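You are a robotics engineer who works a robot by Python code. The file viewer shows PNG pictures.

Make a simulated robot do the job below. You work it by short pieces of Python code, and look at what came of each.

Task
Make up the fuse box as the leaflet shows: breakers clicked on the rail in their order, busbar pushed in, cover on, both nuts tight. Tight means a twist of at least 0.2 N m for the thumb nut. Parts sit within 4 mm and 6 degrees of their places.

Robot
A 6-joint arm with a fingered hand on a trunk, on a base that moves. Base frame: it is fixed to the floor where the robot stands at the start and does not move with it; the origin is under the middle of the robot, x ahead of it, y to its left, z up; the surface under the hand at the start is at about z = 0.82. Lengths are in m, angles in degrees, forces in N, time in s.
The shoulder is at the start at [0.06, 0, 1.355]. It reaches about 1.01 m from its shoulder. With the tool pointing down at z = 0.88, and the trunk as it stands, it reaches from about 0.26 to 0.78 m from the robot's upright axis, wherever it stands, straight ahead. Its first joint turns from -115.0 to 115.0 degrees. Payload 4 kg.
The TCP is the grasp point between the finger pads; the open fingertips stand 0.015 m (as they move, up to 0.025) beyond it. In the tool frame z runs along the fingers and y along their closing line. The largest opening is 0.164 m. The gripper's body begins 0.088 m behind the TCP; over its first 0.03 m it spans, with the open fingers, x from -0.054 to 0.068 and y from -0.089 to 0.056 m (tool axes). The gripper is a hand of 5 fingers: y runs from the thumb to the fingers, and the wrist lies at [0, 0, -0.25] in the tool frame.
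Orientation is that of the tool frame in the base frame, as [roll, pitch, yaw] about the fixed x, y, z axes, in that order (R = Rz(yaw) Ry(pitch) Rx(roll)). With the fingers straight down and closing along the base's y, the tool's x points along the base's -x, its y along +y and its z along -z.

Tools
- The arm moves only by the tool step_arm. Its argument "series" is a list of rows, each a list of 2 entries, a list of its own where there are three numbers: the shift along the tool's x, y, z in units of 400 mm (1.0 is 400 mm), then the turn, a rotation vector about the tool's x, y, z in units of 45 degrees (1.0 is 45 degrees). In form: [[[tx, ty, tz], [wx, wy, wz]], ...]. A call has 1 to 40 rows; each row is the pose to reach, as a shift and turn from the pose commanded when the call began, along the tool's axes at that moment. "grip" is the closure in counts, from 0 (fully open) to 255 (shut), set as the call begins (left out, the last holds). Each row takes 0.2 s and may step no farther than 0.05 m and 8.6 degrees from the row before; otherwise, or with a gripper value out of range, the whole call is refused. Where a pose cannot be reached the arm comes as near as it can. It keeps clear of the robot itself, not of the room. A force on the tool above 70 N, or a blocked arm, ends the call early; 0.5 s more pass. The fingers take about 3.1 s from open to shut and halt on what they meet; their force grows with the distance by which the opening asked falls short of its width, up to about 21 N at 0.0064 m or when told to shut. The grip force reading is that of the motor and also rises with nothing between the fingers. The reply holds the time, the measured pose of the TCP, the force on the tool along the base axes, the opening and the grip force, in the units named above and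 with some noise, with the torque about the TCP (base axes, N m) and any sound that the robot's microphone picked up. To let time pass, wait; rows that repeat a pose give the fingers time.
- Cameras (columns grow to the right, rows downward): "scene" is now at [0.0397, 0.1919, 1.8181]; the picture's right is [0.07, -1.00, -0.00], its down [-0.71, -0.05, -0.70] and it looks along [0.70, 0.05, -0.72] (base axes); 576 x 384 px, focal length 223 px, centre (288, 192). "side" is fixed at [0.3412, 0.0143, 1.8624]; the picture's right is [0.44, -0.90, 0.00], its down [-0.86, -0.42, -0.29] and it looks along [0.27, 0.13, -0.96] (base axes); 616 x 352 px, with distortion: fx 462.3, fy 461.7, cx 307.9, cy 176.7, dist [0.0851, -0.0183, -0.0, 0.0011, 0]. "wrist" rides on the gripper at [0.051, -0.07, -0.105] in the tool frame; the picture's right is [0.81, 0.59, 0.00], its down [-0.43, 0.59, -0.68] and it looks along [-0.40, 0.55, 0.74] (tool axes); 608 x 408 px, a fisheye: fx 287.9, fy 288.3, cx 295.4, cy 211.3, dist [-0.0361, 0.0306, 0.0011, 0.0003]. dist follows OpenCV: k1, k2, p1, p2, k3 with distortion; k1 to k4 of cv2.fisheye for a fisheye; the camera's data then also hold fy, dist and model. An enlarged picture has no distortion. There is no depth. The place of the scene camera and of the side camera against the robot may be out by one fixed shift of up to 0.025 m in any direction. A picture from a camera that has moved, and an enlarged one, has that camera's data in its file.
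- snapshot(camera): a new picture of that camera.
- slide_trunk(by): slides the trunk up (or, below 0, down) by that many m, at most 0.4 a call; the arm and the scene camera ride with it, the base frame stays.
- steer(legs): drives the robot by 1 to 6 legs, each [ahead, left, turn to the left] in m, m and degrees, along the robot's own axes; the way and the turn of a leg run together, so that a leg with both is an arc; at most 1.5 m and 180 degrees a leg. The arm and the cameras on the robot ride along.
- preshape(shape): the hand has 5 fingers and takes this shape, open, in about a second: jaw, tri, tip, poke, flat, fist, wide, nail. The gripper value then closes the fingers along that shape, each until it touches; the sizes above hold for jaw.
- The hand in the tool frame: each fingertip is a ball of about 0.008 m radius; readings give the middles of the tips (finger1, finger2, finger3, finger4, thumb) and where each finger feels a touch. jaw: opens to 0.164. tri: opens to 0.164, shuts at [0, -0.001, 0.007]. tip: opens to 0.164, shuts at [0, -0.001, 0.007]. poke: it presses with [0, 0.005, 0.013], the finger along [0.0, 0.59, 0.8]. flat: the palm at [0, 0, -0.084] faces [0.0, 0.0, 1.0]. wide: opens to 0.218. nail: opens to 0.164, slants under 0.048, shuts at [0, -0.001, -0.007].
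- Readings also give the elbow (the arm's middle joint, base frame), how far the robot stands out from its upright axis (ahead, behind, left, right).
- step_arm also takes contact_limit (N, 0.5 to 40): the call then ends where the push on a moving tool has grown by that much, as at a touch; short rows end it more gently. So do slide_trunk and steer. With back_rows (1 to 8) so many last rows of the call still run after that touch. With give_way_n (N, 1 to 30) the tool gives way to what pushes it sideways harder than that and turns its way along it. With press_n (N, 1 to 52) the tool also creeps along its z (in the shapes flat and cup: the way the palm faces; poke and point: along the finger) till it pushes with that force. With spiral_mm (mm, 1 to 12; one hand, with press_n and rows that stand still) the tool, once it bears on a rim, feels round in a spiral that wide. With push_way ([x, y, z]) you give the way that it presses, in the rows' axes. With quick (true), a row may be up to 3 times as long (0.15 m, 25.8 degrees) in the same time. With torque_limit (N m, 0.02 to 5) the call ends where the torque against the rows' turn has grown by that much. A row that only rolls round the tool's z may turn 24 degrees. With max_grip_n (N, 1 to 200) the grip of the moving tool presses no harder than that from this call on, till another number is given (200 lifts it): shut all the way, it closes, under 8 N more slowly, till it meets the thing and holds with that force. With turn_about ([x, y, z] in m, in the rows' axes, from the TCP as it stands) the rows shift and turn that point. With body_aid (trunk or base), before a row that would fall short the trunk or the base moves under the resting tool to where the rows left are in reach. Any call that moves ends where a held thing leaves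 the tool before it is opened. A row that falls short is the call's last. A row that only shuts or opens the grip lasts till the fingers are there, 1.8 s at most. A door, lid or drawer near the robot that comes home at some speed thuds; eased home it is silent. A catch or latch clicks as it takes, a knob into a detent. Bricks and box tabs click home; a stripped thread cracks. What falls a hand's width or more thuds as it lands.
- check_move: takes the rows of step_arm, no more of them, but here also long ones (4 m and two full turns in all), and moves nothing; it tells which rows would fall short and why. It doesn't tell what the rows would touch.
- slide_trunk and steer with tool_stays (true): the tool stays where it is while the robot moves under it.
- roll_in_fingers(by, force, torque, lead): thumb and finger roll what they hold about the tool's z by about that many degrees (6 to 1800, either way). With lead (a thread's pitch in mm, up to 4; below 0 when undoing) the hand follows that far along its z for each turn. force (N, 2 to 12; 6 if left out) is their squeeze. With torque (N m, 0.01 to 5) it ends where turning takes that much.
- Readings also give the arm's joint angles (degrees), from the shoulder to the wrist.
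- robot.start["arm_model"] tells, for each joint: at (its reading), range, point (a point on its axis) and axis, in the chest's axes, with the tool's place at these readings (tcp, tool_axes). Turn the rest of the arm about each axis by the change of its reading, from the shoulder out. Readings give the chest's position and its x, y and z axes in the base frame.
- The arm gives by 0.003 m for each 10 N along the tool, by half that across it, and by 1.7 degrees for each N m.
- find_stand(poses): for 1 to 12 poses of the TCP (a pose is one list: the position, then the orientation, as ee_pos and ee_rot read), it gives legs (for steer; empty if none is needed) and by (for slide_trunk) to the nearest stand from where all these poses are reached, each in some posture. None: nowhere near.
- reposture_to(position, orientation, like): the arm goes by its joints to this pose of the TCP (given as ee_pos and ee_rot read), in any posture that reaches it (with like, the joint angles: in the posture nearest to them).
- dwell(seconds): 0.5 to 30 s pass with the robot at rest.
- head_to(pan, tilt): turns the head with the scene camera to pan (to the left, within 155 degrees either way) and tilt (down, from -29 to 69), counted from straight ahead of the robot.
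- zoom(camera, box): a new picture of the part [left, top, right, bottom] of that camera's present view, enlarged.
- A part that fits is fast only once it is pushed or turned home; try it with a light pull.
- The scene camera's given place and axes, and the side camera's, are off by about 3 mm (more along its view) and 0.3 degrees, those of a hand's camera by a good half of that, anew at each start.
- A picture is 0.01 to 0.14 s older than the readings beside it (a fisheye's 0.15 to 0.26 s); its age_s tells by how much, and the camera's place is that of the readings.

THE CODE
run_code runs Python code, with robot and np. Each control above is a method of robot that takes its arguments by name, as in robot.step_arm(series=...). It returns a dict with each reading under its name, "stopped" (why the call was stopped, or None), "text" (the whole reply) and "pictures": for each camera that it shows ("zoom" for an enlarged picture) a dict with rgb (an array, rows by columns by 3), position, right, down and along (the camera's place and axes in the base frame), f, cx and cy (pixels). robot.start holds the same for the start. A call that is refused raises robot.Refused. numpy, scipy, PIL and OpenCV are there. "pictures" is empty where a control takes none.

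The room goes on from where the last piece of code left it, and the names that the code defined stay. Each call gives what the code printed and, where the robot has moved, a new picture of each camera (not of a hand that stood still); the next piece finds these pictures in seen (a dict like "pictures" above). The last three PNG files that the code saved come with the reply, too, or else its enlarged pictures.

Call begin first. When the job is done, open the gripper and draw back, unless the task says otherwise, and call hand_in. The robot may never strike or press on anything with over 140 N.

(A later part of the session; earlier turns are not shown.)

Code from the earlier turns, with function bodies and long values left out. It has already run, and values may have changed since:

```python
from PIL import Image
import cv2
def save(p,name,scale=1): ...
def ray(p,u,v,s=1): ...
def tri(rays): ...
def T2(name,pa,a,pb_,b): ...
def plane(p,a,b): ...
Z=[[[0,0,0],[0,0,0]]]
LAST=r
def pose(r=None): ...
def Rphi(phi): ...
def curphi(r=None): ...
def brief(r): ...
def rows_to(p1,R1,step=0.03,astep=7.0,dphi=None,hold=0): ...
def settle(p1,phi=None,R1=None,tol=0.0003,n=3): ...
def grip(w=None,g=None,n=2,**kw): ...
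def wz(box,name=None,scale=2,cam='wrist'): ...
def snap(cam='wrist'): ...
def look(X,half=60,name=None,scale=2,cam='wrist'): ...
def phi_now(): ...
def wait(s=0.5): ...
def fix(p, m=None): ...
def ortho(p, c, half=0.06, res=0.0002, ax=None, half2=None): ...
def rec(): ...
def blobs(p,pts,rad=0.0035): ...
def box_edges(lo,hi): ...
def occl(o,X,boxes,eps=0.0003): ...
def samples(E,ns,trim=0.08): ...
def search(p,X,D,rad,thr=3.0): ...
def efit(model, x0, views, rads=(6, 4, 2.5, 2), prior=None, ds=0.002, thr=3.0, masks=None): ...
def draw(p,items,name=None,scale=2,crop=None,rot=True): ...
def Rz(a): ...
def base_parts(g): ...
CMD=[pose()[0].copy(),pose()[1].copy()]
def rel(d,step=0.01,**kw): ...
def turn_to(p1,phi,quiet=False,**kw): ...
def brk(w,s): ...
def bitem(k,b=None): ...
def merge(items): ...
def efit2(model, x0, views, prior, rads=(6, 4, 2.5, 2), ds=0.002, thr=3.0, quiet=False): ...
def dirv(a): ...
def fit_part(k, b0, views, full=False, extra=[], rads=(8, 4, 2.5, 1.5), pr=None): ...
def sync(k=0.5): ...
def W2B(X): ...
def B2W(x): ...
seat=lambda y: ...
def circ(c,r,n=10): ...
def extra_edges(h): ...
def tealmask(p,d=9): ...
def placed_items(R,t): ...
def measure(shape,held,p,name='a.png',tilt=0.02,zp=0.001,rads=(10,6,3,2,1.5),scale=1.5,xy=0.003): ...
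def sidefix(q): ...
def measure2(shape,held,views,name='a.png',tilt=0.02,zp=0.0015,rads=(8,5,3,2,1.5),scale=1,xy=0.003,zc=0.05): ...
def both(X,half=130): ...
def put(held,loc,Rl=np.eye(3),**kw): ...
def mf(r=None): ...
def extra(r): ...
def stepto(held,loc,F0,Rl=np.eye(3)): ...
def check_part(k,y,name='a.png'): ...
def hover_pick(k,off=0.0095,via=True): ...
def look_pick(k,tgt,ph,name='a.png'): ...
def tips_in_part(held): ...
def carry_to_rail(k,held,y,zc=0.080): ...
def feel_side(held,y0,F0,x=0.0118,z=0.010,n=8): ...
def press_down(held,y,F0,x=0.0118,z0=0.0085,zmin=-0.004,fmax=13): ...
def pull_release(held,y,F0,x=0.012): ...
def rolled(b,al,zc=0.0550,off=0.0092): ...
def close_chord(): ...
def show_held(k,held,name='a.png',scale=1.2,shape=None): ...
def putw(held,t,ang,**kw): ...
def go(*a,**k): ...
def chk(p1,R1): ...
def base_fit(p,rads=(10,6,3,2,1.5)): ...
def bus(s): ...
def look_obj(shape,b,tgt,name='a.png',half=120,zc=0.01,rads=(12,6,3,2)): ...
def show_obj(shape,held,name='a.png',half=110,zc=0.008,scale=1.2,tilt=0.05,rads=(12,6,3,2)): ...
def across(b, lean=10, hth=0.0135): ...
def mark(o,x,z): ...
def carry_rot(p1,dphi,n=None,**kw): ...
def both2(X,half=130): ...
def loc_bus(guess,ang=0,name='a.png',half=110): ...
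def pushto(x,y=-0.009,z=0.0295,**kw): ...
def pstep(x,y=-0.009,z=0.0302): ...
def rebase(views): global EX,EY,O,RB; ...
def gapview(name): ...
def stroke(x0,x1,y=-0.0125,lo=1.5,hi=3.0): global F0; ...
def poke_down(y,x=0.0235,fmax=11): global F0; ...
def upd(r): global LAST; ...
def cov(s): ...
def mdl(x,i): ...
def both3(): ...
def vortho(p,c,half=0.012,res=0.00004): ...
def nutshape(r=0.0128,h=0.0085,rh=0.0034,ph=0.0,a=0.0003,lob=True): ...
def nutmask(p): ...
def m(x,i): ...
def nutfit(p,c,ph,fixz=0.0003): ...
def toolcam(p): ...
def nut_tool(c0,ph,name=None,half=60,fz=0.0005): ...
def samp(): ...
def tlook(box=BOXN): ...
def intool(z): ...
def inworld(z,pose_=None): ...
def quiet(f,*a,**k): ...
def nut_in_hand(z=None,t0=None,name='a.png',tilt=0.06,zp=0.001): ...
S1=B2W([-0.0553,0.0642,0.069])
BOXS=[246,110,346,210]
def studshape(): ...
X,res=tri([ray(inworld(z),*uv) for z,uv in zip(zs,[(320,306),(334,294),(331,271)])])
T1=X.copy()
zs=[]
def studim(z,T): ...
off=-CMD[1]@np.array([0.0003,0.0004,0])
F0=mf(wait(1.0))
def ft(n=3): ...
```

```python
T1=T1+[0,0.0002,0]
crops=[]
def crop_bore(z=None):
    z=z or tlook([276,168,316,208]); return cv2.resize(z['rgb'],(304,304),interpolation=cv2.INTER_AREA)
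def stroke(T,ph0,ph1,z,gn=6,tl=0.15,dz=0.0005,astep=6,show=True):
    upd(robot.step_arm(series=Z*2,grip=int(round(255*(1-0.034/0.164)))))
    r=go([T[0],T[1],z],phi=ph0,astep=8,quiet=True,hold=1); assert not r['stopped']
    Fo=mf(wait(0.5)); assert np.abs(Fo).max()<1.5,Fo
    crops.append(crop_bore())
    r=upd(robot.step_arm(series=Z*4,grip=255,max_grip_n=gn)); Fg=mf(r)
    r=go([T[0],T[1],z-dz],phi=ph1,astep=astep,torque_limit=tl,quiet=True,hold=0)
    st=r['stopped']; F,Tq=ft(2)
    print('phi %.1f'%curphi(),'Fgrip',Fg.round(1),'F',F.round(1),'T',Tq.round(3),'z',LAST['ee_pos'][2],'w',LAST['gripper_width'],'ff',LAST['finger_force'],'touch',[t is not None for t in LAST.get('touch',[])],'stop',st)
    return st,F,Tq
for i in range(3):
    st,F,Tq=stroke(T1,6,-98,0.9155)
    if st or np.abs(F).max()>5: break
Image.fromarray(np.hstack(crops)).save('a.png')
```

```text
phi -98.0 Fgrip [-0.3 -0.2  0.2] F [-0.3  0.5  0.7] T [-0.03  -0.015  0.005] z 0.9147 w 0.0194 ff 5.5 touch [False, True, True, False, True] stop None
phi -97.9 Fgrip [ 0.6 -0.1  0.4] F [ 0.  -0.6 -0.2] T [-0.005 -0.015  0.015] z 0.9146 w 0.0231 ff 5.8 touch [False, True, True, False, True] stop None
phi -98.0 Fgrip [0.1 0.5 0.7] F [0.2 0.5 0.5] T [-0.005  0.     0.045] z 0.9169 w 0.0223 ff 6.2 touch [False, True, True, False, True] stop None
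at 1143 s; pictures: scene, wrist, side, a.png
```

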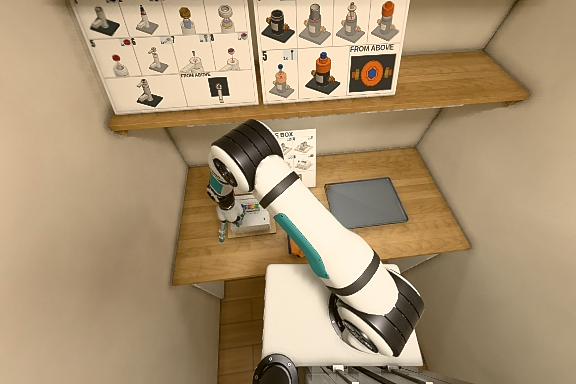

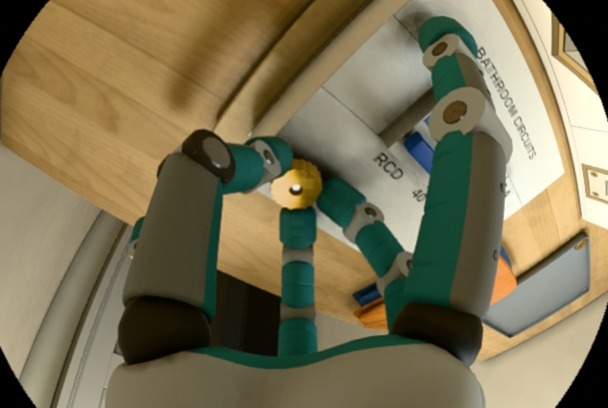

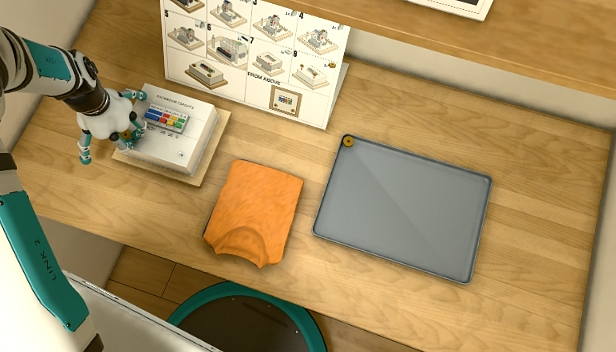

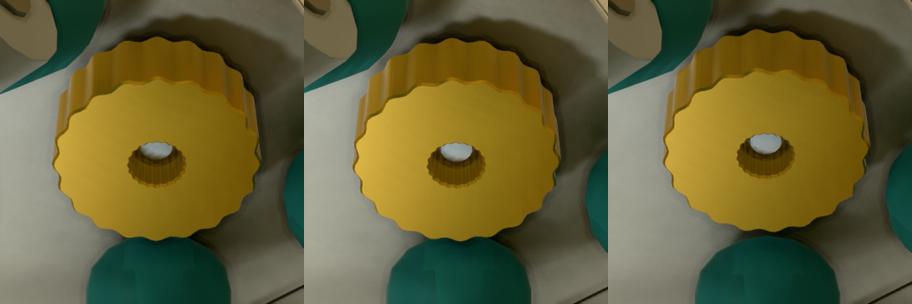

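```python
print(LAST['fingertips'],LAST.get('touch'))
hn=nut_in_hand(name=None,t0=np.array([0,0,0.003]))
for i in range(4):
    st,F,Tq=stroke(T1,6,-98,0.9150)
    print('   ',LAST['fingertips'])
    if st or np.abs(F).max()>5 or Tq[2]>0.1: break
Image.fromarray(np.hstack(crops[-5:])).save('a.png')
```

```text
[[0.0899, -0.0283, 0.005], [0.0095, 0.0151, 0.0074], [-0.0106, 0.0167, 0.0067], [-0.0902, -0.0295, 0.0049], [0.0, -0.0191, 0.0054]] [None, [0.0059, 0.0111, 0.0076], [-0.0091, 0.0104, 0.0058], None, [0.0, -0.0127, 0.0065]]
  efit n 267 inl 197 med 0.48
  nut top in tool mm [-0.26 -0.25  2.44] tilt [1.2 0.3] phase 14.0
phi -97.8 Fgrip [ 0.2 -0.1  0.1] F [-0.1  0.1  0.6] T [-0.01  -0.045  0.03 ] z 0.915 w 0.0206 ff 5.8 touch [False, True, True, False, True] stop None
    [[0.0883, -0.0286, 0.0057], [0.0096, 0.0143, 0.007], [-0.012, 0.013, 0.0059], [-0.0894, -0.0294, 0.0046], [0.0001, -0.0185, 0.0074]]
phi -98.0 Fgrip [0.6 0.1 0.3] F [-0.5  0.1  0.2] T [-0.01   0.005  0.01 ] z 0.9156 w 0.0238 ff 4.3 touch [False, True, True, False, True] stop None
    [[0.0968, -0.031, 0.0006], [0.011, 0.0144, 0.0062], [-0.011, 0.0141, 0.0069], [-0.0967, -0.0309, 0.0017], [0.0005, -0.0188, 0.0062]]
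phi -97.6 Fgrip [-0.  -0.2  0.2] F [-1.4  0.7  0.7] T [0.015 0.015 0.01 ] z 0.9155 w 0.0182 ff 5.9 touch [False, True, True, False, True] stop None
    [[0.0925, -0.0307, 0.0037], [0.011, 0.0152, 0.0067], [-0.0116, 0.0136, 0.0068], [-0.0994, -0.0323, -0.0006], [0.0001, -0.0178, 0.0074]]
phi -97.5 Fgrip [ 0.5 -0.3  0. ] F [-0.9  0.5  0. ] T [0.02  0.02  0.015] z 0.9152 w 0.0209 ff 5.9 touch [False, True, True, False, True] stop None
    [[0.0892, -0.0286, 0.0051], [0.0108, 0.0151, 0.0073], [-0.0105, 0.0135, 0.0069], [-0.0892, -0.0288, 0.0052], [0.0, -0.0183, 0.0066]]
at 1191 s; pictures: scene, wrist, side, a.png
```

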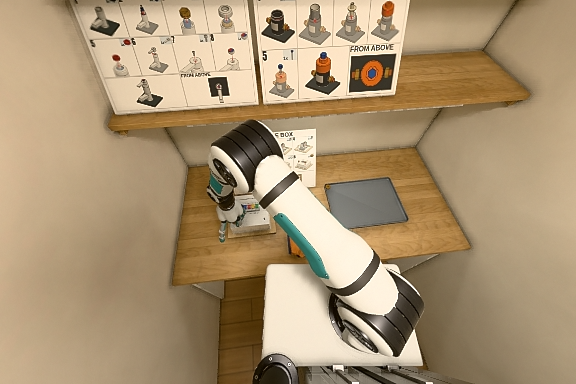

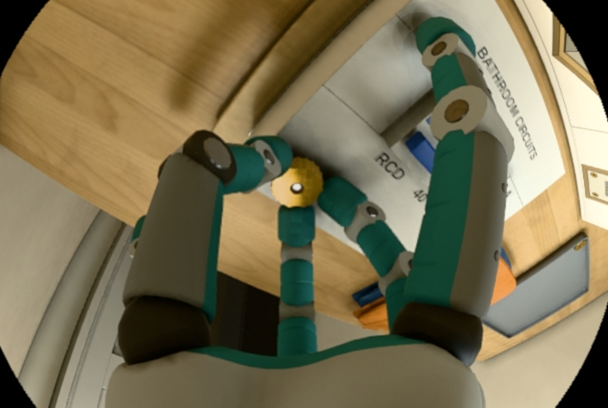

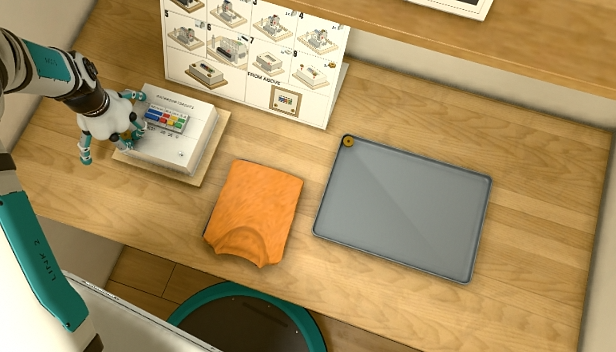

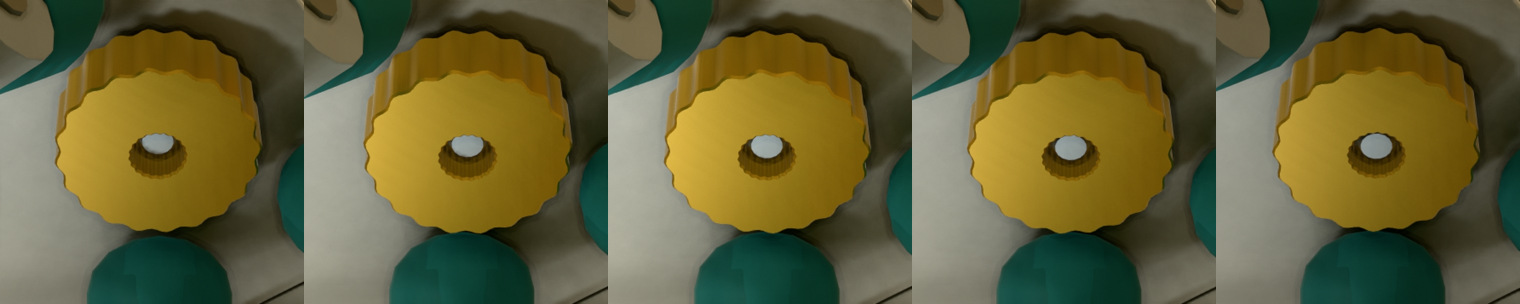

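```python
for i in range(5):
    st,F,Tq=stroke(T1,6,-98,0.9147,dz=0.0003,astep=5)
    if st or np.abs(F).max()>5 or Tq[2]>0.08: break
print(LAST['text'])
Image.fromarray(np.hstack(crops[-5:])).save('a.png')
```

```text
phi -98.0 Fgrip [ 0.4 -0.3 -0.1] F [-3.3  1.   0.3] T [0.01 0.04 0.02] z 0.9159 w 0.0208 ff 6.6 touch [False, True, True, False, True] stop None
phi -98.3 Fgrip [-0.   0.   0.4] F [-3.3  0.9  0.3] T [0.01  0.015 0.03 ] z 0.9149 w 0.0209 ff 5.8 touch [False, True, True, False, True] stop None
phi -97.8 Fgrip [-0.2  0.1  0.1] F [-0.6  1.   0.2] T [0.01  0.02  0.015] z 0.9146 w 0.0201 ff 6.0 touch [False, True, True, False, True] stop None
phi -97.8 Fgrip [ 0.4 -0.2  0.1] F [-0.5  0.3  0.6] T [ 0.02  -0.015  0.005] z 0.9138 w 0.0213 ff 4.1 touch [False, True, True, False, True] stop None
phi -97.6 Fgrip [-0.2 -0.1  0.3] F [-2.4  0.6 -0.1] T [0.01  0.015 0.035] z 0.9153 w 0.0196 ff 5.9 touch [False, True, True, False, True] stop None
clock: 1254.6
ee_pos: [0.5206, 0.5241, 0.9153]
ee_rot: [179.9, 0.2, -7.6]
ft_force: [-3.6, 1.8, -0.2]
mean force: [-2.35, 0.51, -0.19]
ft_torque: [0.0, 0.0, 0.02]
gripper_width: 0.0196
finger_force: 5.9
shape: tip
fingertips: [[0.0892, -0.0284, 0.0051], [0.0107, 0.0156, 0.0067], [-0.0105, 0.0145, 0.0073], [-0.0892, -0.0275, 0.0052], [0.0004, -0.0177, 0.0077]]
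touch: [-, [0.0065, 0.0095, 0.0077], [-0.0069, 0.0101, 0.0068], -, [-0.0003, -0.0127, 0.0066]]
joint angles: [-46.6, 58.2, 0.0, 94.7, 0.3, 27.2, 143.8]
elbow: [0.37, 0.3626, 1.508]
trunk travel left (down, up): [-0.884, 0.106]
robot x, y, heading: [0.0867, 0.1321, 0.1]
stands out: [0.534, 0.337, 0.484, 0.308]
chest position: [0.0917, 0.1334, 1.3562]
chest axes: [[1.0, -0.0007, -0.001], [0.0007, 1.0, -0.0027], [0.001, 0.0027, 1.0]]
head pan, tilt: [0.0, 58.0]
at 1255 s; pictures: scene, wrist, side, a.png
```

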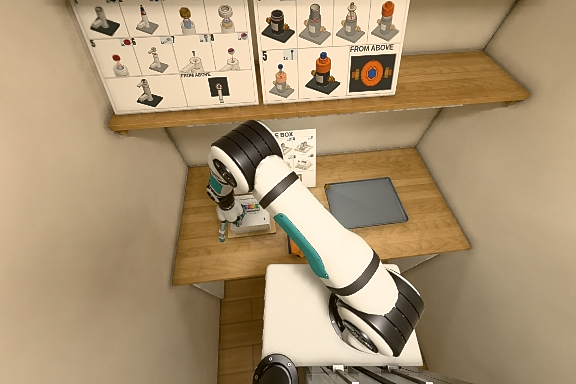

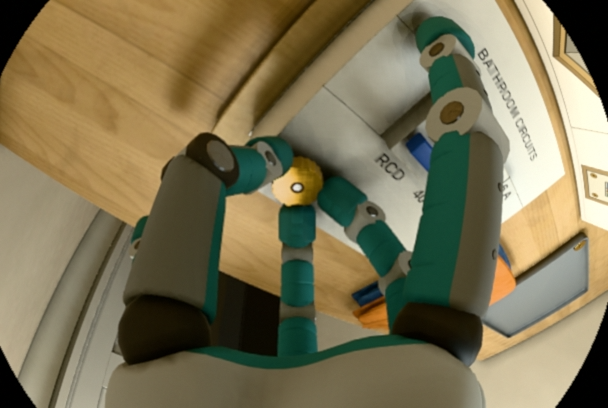

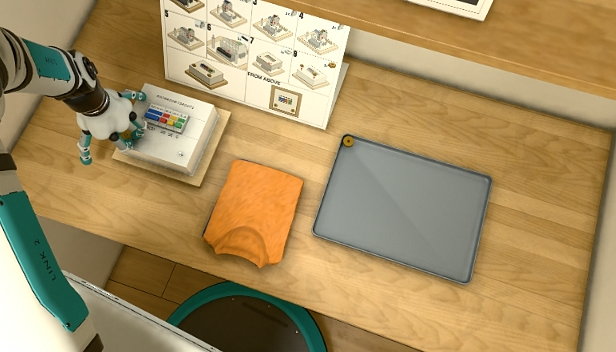

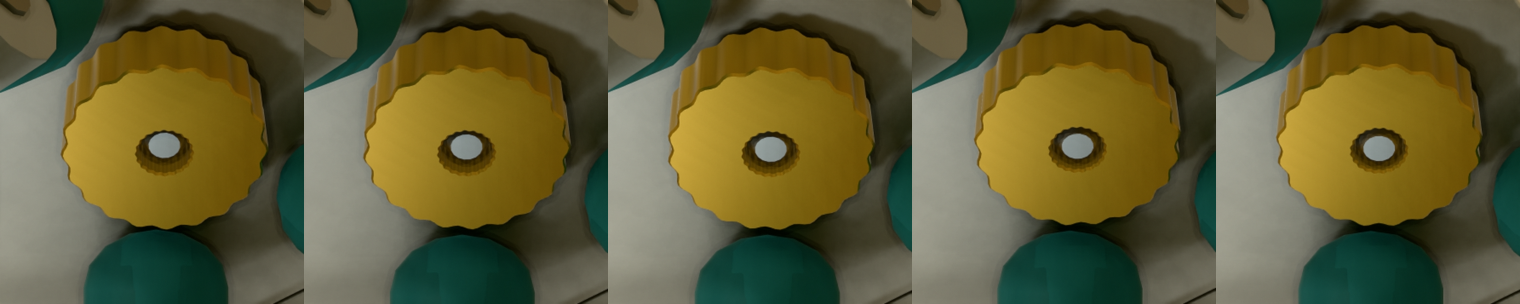

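```python
T1=T1+[-0.0002,0.00025,0]
for i in range(5):
    st,F,Tq=stroke(T1,6,-98,0.9142,dz=0.0003,astep=5)
    if st or np.abs(F).max()>5 or Tq[2]>0.08: break
print(LAST['text'])
Image.fromarray(np.hstack(crops[-5:])).save('a.png')
```

```text
phi -97.7 Fgrip [-0.6 -0.1  0.2] F [ 0.1  1.3 -0. ] T [ 0.025 -0.01   0.025] z 0.9147 w 0.0199 ff 6.4 touch [False, True, True, False, True] stop None
phi -97.7 Fgrip [-0.2 -0.1  0.2] F [-0.5  2.6  0.6] T [0.045 0.02  0.08 ] z 0.9137 w 0.0214 ff 5.9 touch [False, True, True, False, True] stop None
phi -97.7 Fgrip [ 0.6 -0.1  0.1] F [-1.1  0.1  0.4] T [0.035 0.04  0.05 ] z 0.9146 w 0.0228 ff 5.9 touch [False, True, True, False, True] stop None
t 1303.5 pos [0.5205, 0.5234, 0.914] rot [-179.9, 0.2, 59.8] phi -30.2 F [-0.6, -1.7, -0.2] T [0.0, 0.04, 0.06] w 0.022 ff 5.9 j7 76.7 stop stopped in row 8: the torque grew by the amount asked; the commanded pose is now the measured one | touch: [-, [0.0067, 0.0119, 0.0055], [-0.0081, 0.0099, 0.0065], -, [0.0008, -0.0137, 0.0063]] | stopped in row 8: the torque grew by the amount asked; the commanded pose is now the measured one
     meas-cmd mm [0. 0. 0.] [0. 0. 0.]
phi -30.4 Fgrip [ 0.1 -0.2  0.3] F [-1.6 -2.3  0.6] T [-0.01   0.035  0.   ] z 0.9135 w 0.0214 ff 6.1 touch [False, True, True, False, True] stop stopped in row 8: the torque grew by the amount asked; the commanded pose is now the measured one
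clock: 1304.6
ee_pos: [0.5202, 0.5238, 0.9135]
ee_rot: [-179.9, 0.3, 59.6]
ft_force: [-1.6, -3.9, 0.2]
mean force: [-1.84, -2.6, 0.65]
ft_torque: [-0.02, 0.02, -0.02]
gripper_width: 0.0214
finger_force: 6.1
shape: tip
fingertips: [[0.1007, -0.0316, 0.0], [0.0097, 0.0171, 0.0059], [-0.0128, 0.0128, 0.0069], [-0.0884, -0.0294, 0.0053], [0.0006, -0.0184, 0.0065]]
touch: [-, [0.009, 0.0109, 0.0063], [-0.0067, 0.0101, 0.0055], -, [0.0009, -0.0132, 0.0061]]
joint angles: [-46.7, 58.2, 0.0, 94.8, 0.2, 27.1, 76.9]
elbow: [0.3705, 0.3628, 1.5051]
trunk travel left (down, up): [-0.884, 0.106]
robot x, y, heading: [0.0867, 0.1321, 0.1]
stands out: [0.494, 0.337, 0.508, 0.308]
chest position: [0.0918, 0.1327, 1.3562]
chest axes: [[1.0, -0.0008, -0.0011], [0.0008, 1.0, -0.0022], [0.0011, 0.0022, 1.0]]
head pan, tilt: [0.0, 58.0]
at 1305 s; pictures: scene, wrist, side, a.png
```

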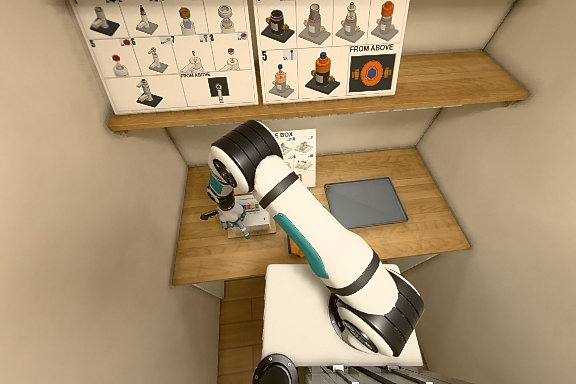

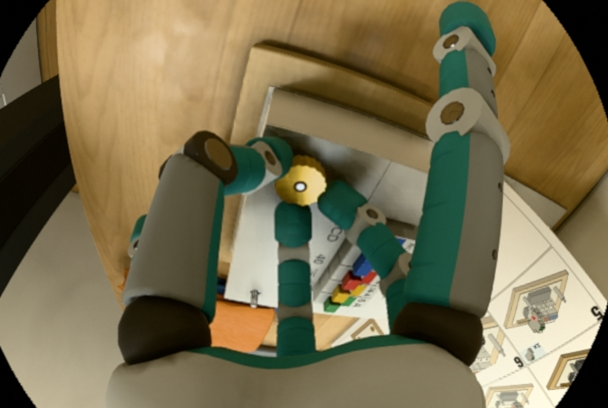

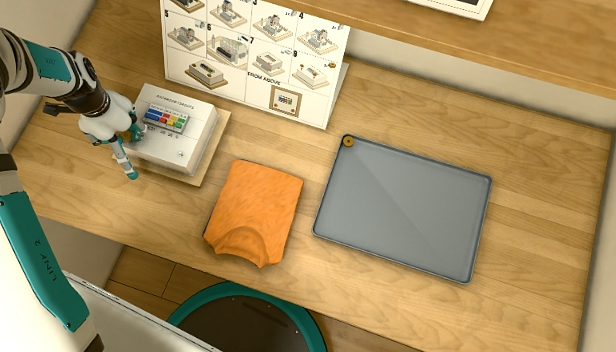

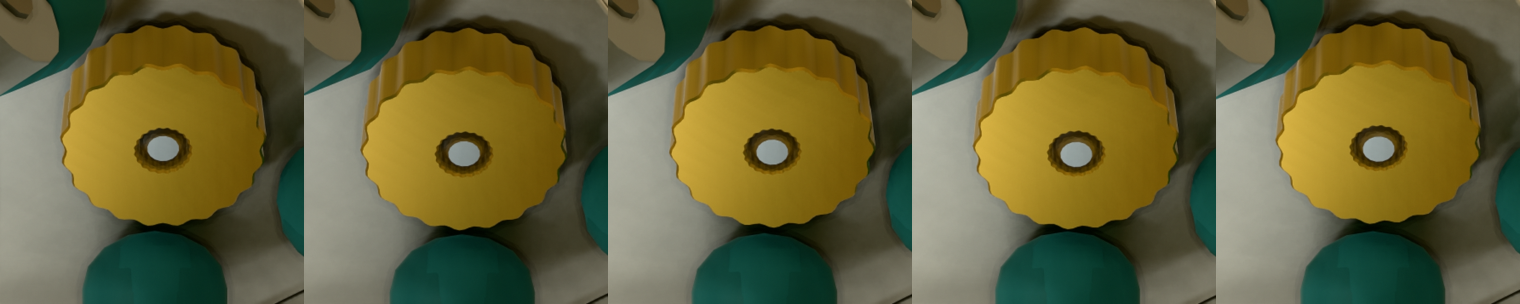

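```python
r=grip(w=0.034)
CMD[1]=pose()[1].copy()
r=go(CMD[0]+[0,0,0.001],phi=6,quiet=True,hold=1); wait(); brief(LAST)
def recentre(zt,phis,ztop):
    cs=[]
    for a in phis:
        go([CMD[0][0],CMD[0][1],zt],phi=a,quiet=True,hold=1); wait()
        z=tlook(); R,t=quiet(nut_in_hand,z,np.array([0,0,zt-ztop]),None,0.003,0.0015)
        q=inworld(z); c=CMD[0]+CMD[1]@t; d=c-q['position']; cs.append((q['position'],d/np.linalg.norm(d))); print('  ',a,(t*1000).round(2),c)
    X,res=tri(cs); print('  nut top',X,res); return X
X=recentre(0.9145,(6,-46,-98,-46,6),0.9087)
```

```text
t 1306.3 pos [0.5208, 0.5242, 0.9144] rot [-179.9, 0.1, 59.6] phi -30.4 F [0.0, 0.4, 0.3] T [0.0, -0.02, 0.02] w 0.0338 ff 0.1 j7 76.8 stop None | mean force: [-0.49, -1.17, 0.3]
  tips [[0.1087, -0.0352, -0.0068], [0.0143, 0.0198, 0.0065], [-0.0149, 0.0203, 0.007], [-0.1091, -0.0365, -0.0073], [0.0003, -0.0252, 0.0073]]
t 1308.4 pos [0.5203, 0.5248, 0.9158] rot [-180.0, 0.0, 96.2] phi 6.2 F [-0.1, 0.4, 0.0] T [-0.03, -0.02, 0.02] w 0.0338 ff 0.2 j7 40.4 stop None | mean force: [-0.37, -0.3, 0.13]
   6 [1.11 0.18 4.21] [0.5206 0.5245 0.9103]
   -46 [ 1.15 -0.81  4.27] [0.5208 0.5248 0.9102]
   -98 [ 0.71 -1.19  4.39] [0.5214 0.5245 0.9101]
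   -46 [ 1.28 -0.5   4.29] [0.5211 0.5247 0.9102]
   6 [ 1.07 -0.02  3.87] [0.5204 0.5245 0.9106]
  nut top [0.521  0.5242 0.9096] [0.07, 0.2, 0.03, 0.11, 0.11]
at 1319 s; pictures: scene, wrist, side, 1550_zoom.png, 1554_zoom.png, 1558_zoom.png
```

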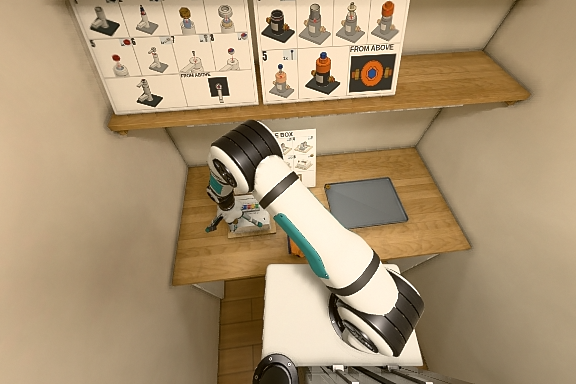

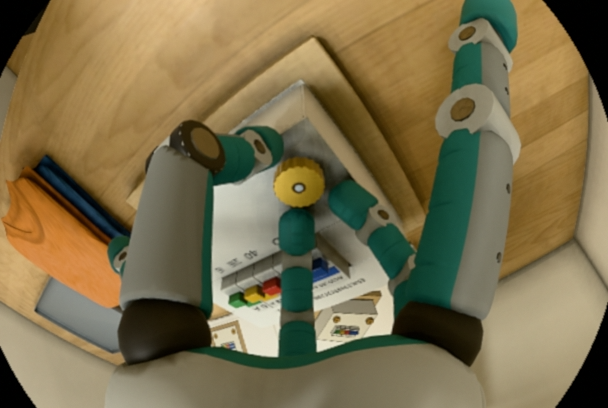

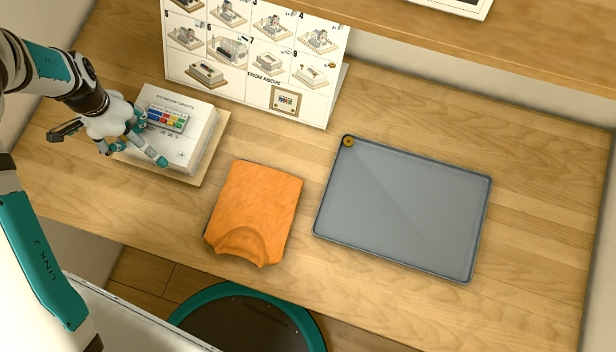

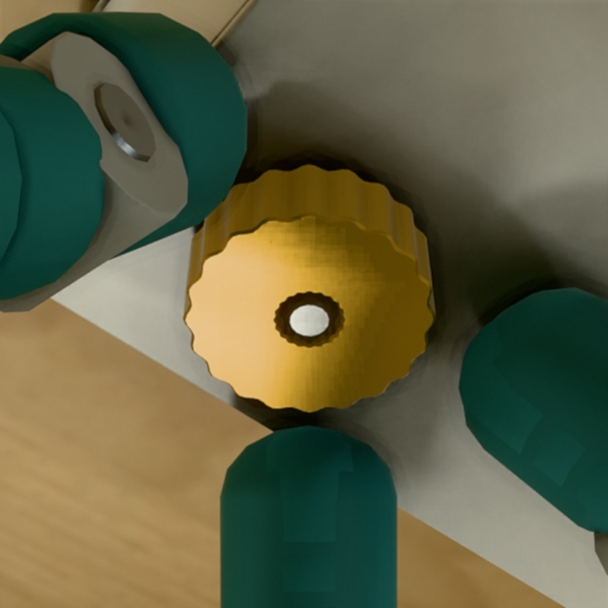

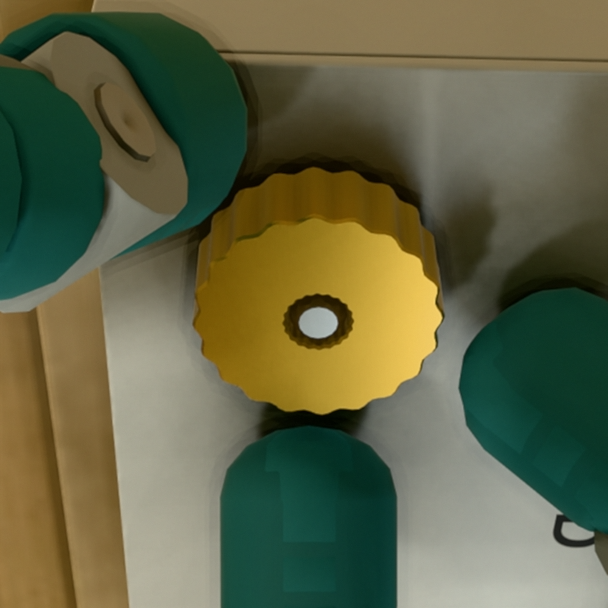

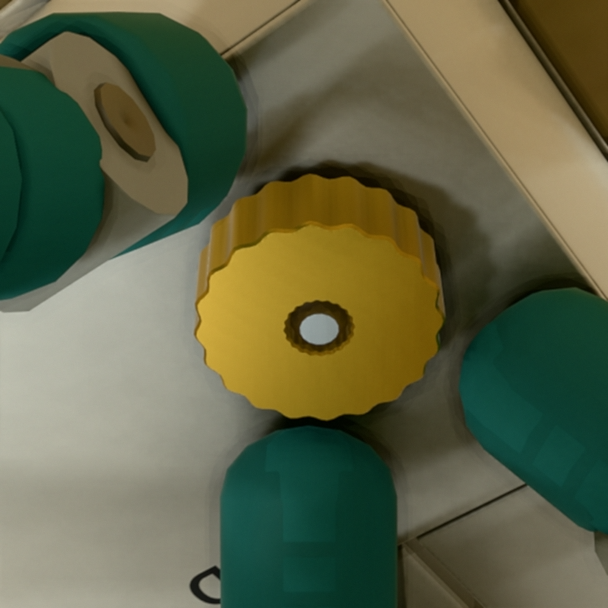

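```python
T1=np.array([0.5208,0.5244,0.9098])
F0=mf(wait(0.8))
for z in np.arange(0.9138,0.908,-0.0007):
    r=go([T1[0],T1[1],z],hold=4,quiet=True); F=mf()-F0; print(round(z,4),r['ee_pos'],F.round(1),r.get('touch'))
    if F[2]>1.0: break
ztouch=z
r=go([T1[0],T1[1],z+0.0017],hold=3,quiet=True); print(mf()-F0)
hn=nut_in_hand(t0=np.array([0,0,0.003]))
```

```text
0.9138 [0.5205, 0.5259, 0.9154] [ 0.1 -0.4 -0.1] None
0.9131 [0.5205, 0.525, 0.9142] [-0.1 -0.  -0.2] None
0.9124 [0.5205, 0.525, 0.9142] [-0.  -0.3 -0.1] None
0.9117 [0.5217, 0.5266, 0.9121] [-0.1 -0.2  0.1] None
0.911 [0.5216, 0.5266, 0.9121] [-0.3 -0.1 -0.2] None
0.9103 [0.5213, 0.5255, 0.9115] [ 0.  -0.4  1.9] [None, [0.0153, 0.0179, 0.0156], [-0.0142, 0.0195, 0.0159], None, None]
[-0.4  -0.14  0.01]
  efit n 400 inl 366 med 0.25
  nut top in tool mm [ 0.56 -0.64  1.78] tilt [0.  0.2] phase 13.5
at 1327 s; pictures: scene, wrist, side, a.png
```

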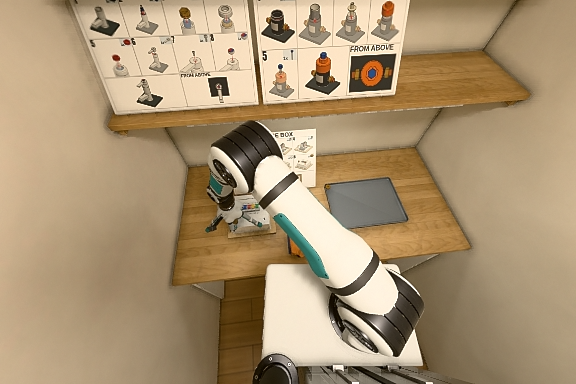

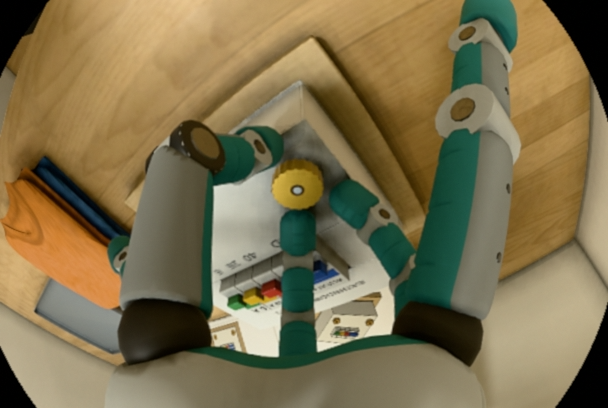

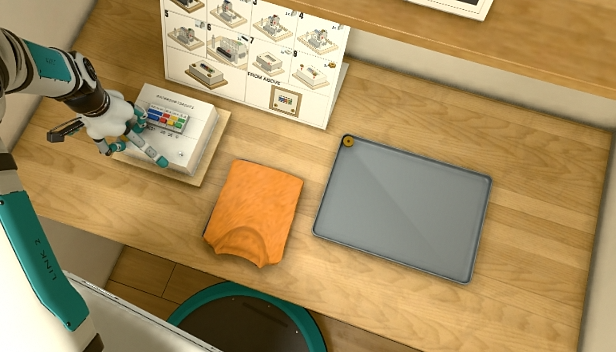

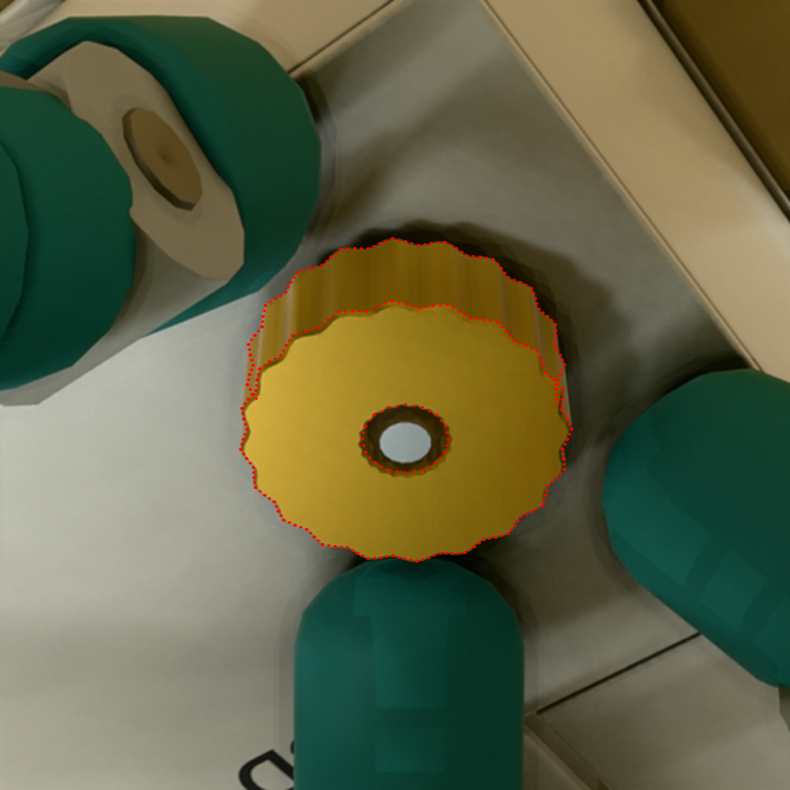

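```python
T1=np.array([0.5206,0.5246,0.9098])
r=go([T1[0],T1[1],0.9126],hold=2,quiet=True)
F0,Tq0=ft(6); print('zero',F0,Tq0)
r=grip(g=255,n=8,max_grip_n=16)
F,Tq=ft(3); print(F-F0,Tq-Tq0)
def nutphase():
    R,t=quiet(nut_in_hand,None,np.array([0,0,0.0027]),None,0.003); Rw=CMD[1]@R; return np.degrees(np.arctan2(Rw[1,0],Rw[0,0]))%18,t
def tighten(T,z,ph0,ph1,target,step=3):
    ph=ph0; out=[]
    while ph-step>=ph1:
        ph-=step; r=go([T[0],T[1],z],phi=ph,quiet=True,hold=1); T0=r['ft_torque'][2]; F,Tq=ft(3); a,t=nutphase()
        print('phi',ph,'Tz %.3f (first %.2f)'%(Tq[2]-Tq0[2],T0),'F',(F-F0).round(1),'nut phase %.1f'%a,(t*1000).round(1),'w',LAST['gripper_width'],'ff',LAST['finger_force'],[x is not None for x in LAST.get('touch',[])].count(True))
        if Tq[2]-Tq0[2]>=target or np.abs(F-F0).max()>7: break
    return ph
print(nutphase())
ph=tighten(T1,0.9126,6,-30,0.2)
```

```text
zero [-0.1617 -0.22    0.045 ] [-0.0083  0.0167  0.0117]
t 1333.6 pos [0.5208, 0.5256, 0.913] rot [-179.8, 0.0, 96.1] phi 6.1 F [-1.9, -1.2, 0.4] T [-0.02, 0.03, 0.1] w 0.0212 ff 15.8 j7 40.3 stop None | mean force: [-1.16, -0.92, 0.04] | touch: [-, [0.0064, 0.0109, 0.0061], [-0.0092, 0.0096, 0.0059], -, [0.0, -0.0119, 0.0065]]
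  tips [[0.0907, -0.0298, 0.0042], [0.0122, 0.0146, 0.0063], [-0.0112, 0.0154, 0.0057], [-0.089, -0.029, 0.0047], [0.0008, -0.0178, 0.0072]]
[-1.555  -1.1467 -0.205 ] [-0.015   0.0467  0.0583]
(np.float64(10.449588230169155), array([-0.0002,  0.0005,  0.0026]))
phi 3 Tz 0.075 (first 0.07) F [-2.3  0.8  0.1] nut phase 9.9 [-0.3  0.3  3.3] w 0.0206 ff 16.0 3
phi 0 Tz 0.085 (first 0.10) F [-0.9  1.3 -0.2] nut phase 9.8 [-0.4  0.5  3.1] w 0.021 ff 16.0 3
phi -3 Tz 0.085 (first 0.06) F [0.2 0.9 0. ] nut phase 10.3 [-0.9  0.6  2.9] w 0.0211 ff 15.2 3
phi -6 Tz 0.018 (first 0.06) F [ 0.7 -0.2 -0.1] nut phase 10.3 [-0.7  0.5  2.9] w 0.0214 ff 16.0 3
phi -9 Tz 0.045 (first 0.06) F [-0.4 -0.8 -0.1] nut phase 10.4 [-0.3  0.6  3.1] w 0.0204 ff 16.4 3
phi -12 Tz 0.075 (first 0.10) F [-0.1 -0.7 -0.2] nut phase 10.1 [-0.1  0.5  3.1] w 0.02 ff 15.8 3
phi -15 Tz 0.118 (first 0.11) F [ 0.2 -0.3 -0.1] nut phase 9.3 [0.1 0.5 3.2] w 0.0198 ff 16.1 3
phi -18 Tz 0.155 (first 0.17) F [ 0.2 -0.6 -0.1] nut phase 9.5 [0.2 0.4 3.3] w 0.0198 ff 15.8 3
phi -21 Tz 0.158 (first 0.16) F [ 0.9 -2.3 -0.1] nut phase 7.6 [-1.3  1.9  5.2] w 0.0198 ff 15.8 3
phi -24 Tz 0.155 (first 0.19) F [ 0.7 -0.7  0.1] nut phase 5.1 [-1.1  1.9  5. ] w 0.0198 ff 15.9 3
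phi -27 Tz 0.158 (first 0.16) F [0.5 0.1 0.2] nut phase 2.8 [-1.   1.9  5.2] w 0.02 ff 16.1 3
phi -30 Tz 0.172 (first 0.18) F [ 0.6 -0.3 -0.2] nut phase 0.5 [-0.9  1.8  5. ] w 0.021 ff 16.7 3
at 1361 s; pictures: scene, wrist, side, 1643_zoom.png, 1649_zoom.png, 1655_zoom.png
```

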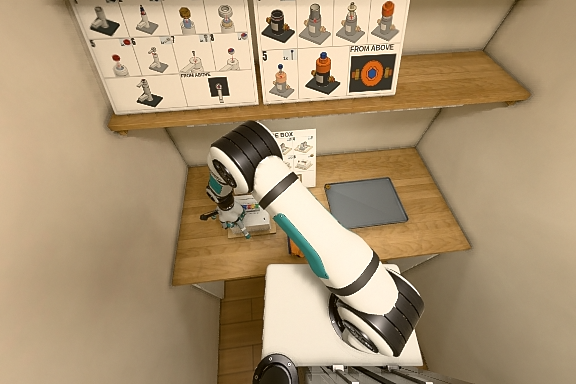

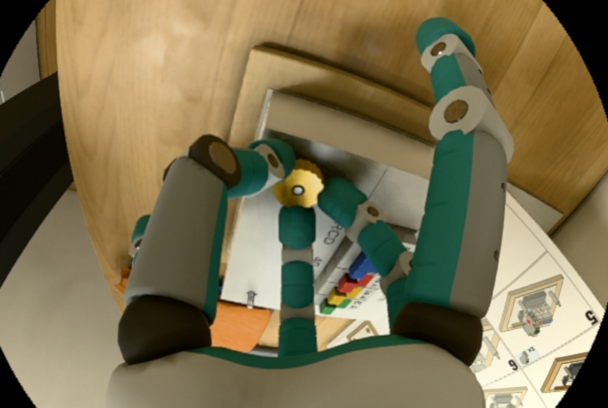

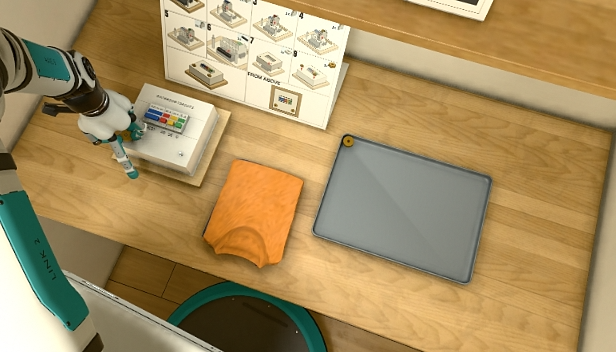

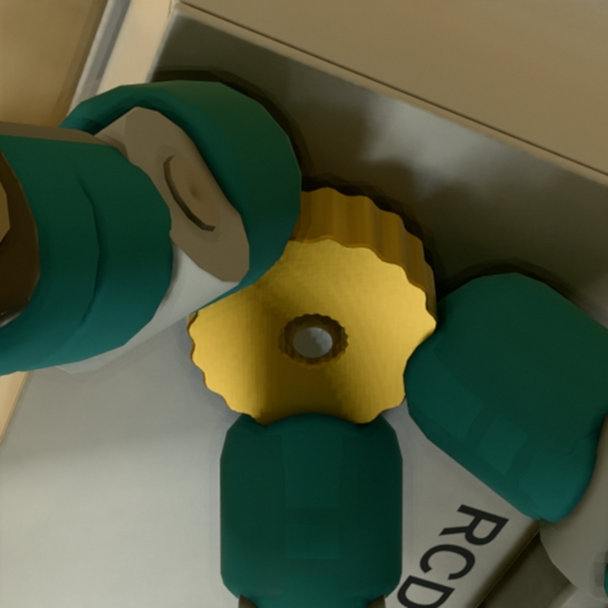

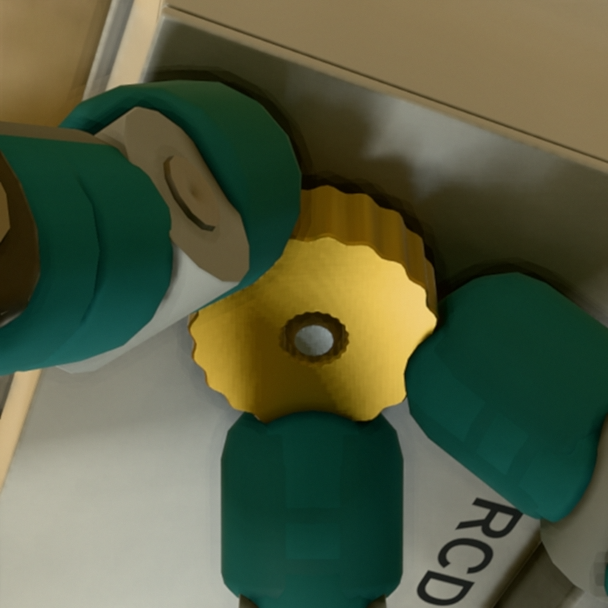

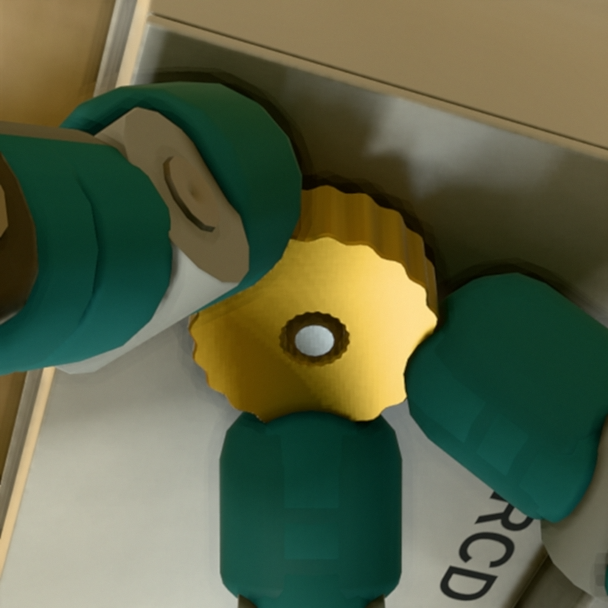

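```python
ph=tighten(T1,0.9126,ph,-90,0.28)
save(wz([100,70,240,195],cam='side'),'s.png',1.5)
```

```text
phi -33 Tz 0.175 (first 0.21) F [ 0.6  0.1 -0.1] nut phase 15.7 [0.2 0.4 3.1] w 0.0208 ff 15.9 3
phi -36 Tz 0.218 (first 0.18) F [0.1 0.  0.1] nut phase 13.2 [0.2 0.4 3. ] w 0.0213 ff 15.4 3
phi -39 Tz 0.198 (first 0.22) F [ 0.6 -0.4 -0.1] nut phase 10.7 [-0.5  1.2  4.4] w 0.0213 ff 15.9 3
phi -42 Tz 0.202 (first 0.22) F [ 0.8 -0.9 -0.1] nut phase 8.9 [0.2 0.3 3. ] w 0.0216 ff 15.7 3
phi -45 Tz 0.202 (first 0.24) F [ 0.6 -0.2  0.2] nut phase 6.8 [0.3 0.1 3. ] w 0.0212 ff 16.2 3
phi -48 Tz 0.212 (first 0.23) F [ 0.6 -0.1  0.2] nut phase 4.0 [-0.5  1.1  4.4] w 0.0212 ff 15.9 3
phi -51 Tz 0.222 (first 0.22) F [ 0.2  0.2 -0. ] nut phase 1.5 [-0.4  1.1  4.4] w 0.0217 ff 16.1 3
phi -54 Tz 0.222 (first 0.28) F [0.  0.  0.2] nut phase 17.9 [ 0.5 -0.1  2.9] w 0.0217 ff 16.2 3
phi -57 Tz 0.252 (first 0.27) F [ 0.3 -0.1  0. ] nut phase 15.5 [ 0.6 -0.   3. ] w 0.0214 ff 16.2 3
phi -60 Tz 0.272 (first 0.29) F [ 0.5 -0.2  0.1] nut phase 14.4 [ 0.7 -0.   2.8] w 0.0214 ff 16.3 3
phi -63 Tz 0.245 (first 0.26) F [ 1.  -1.4 -0.1] nut phase 11.2 [0.6 0.4 3.5] w 0.0216 ff 16.2 3
phi -66 Tz 0.282 (first 0.28) F [ 0.6 -0.2 -0.2] nut phase 8.7 [0.4 0.3 3.6] w 0.0213 ff 15.6 3
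at 1385 s; pictures: scene, wrist, side, s.png
```

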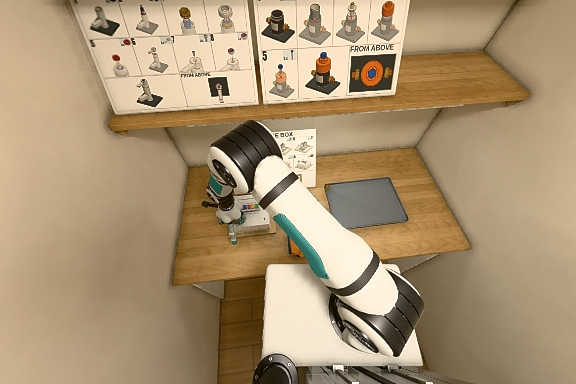

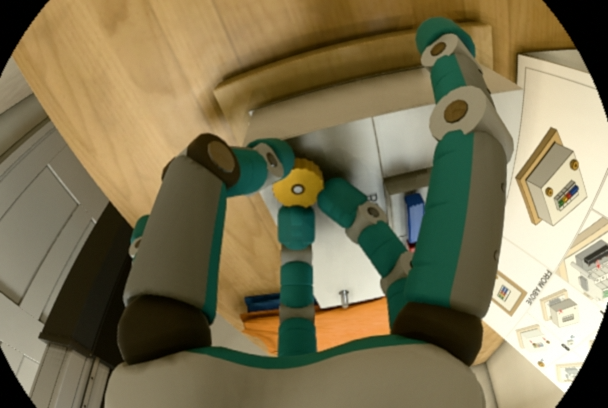

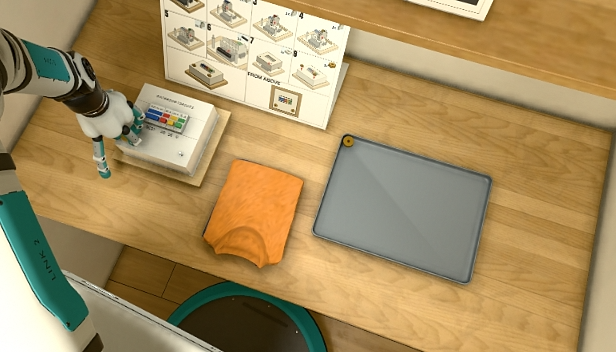

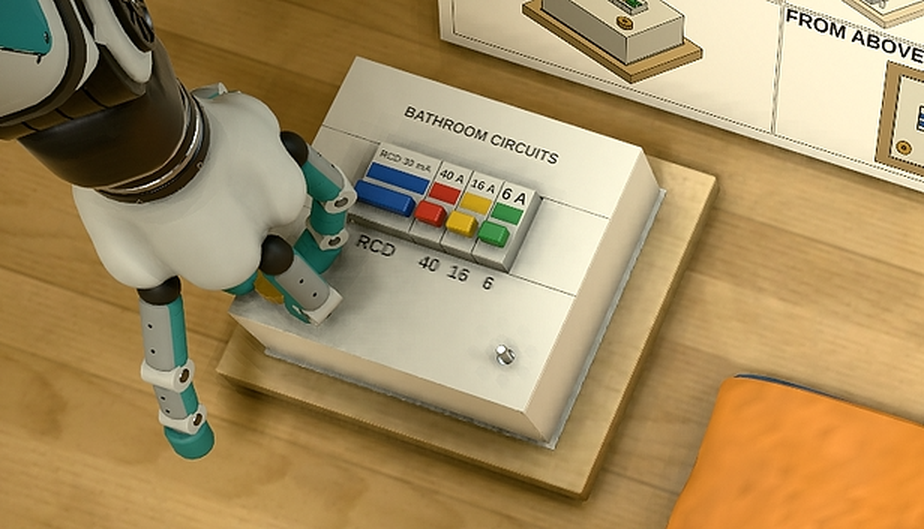

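```python
ph=tighten(T1,0.9126,ph,ph-6,0.31)
F,Tq=ft(8); print('final',Tq-Tq0)
a0,_=nutphase()
r=go([T1[0],T1[1],0.9126],phi=ph+8,quiet=True,hold=1); print(ft(2)[1]-Tq0)
for n in (8,3): upd(robot.step_arm(series=Z*3,grip=255,max_grip_n=n))
r=grip(w=0.036); wait(); print(a0,nutphase(),ft(4))
r=rel([0,0,0.05],step=0.008,quiet=True)
save(wz([100,70,240,195],cam='side'),'s.png',1.5)
```

```text
phi -69 Tz 0.142 (first 0.24) F [-3.5  1.6 -0.1] nut phase 8.2 [1.7 1.3 4. ] w 0.0207 ff 15.9 3
phi -72 Tz -0.055 (first 0.02) F [-7.5 -0.7  0.4] nut phase 14.9 [ 0.5 -3.9  1.9] w 0.0212 ff 15.4 3
final [ 0.0008  0.0283 -0.1442]
[-0.0417  0.0033 -0.0467]
t 1400.9 pos [0.5201, 0.5275, 0.913] rot [-179.7, -0.1, 26.1] phi -63.9 F [0.2, 0.4, -0.2] T [0.0, 0.04, 0.0] w 0.0367 ff 0.0 j7 110.1 stop None | mean force: [-0.08, 0.0, 0.47]
  tips [[0.1125, -0.0373, -0.0113], [0.0148, 0.0209, 0.0077], [-0.0146, 0.0209, 0.007], [-0.1115, -0.0355, -0.0104], [0.0003, -0.0258, 0.0072]]
5.555588957396954 (np.float64(8.727503882223964), array([0.0006, 0.0004, 0.0023])) (array([-0.085,  0.095, -0.015]), array([-0.0025,  0.005 , -0.0025]))
at 1405 s; pictures: scene, wrist, side, s.png
```

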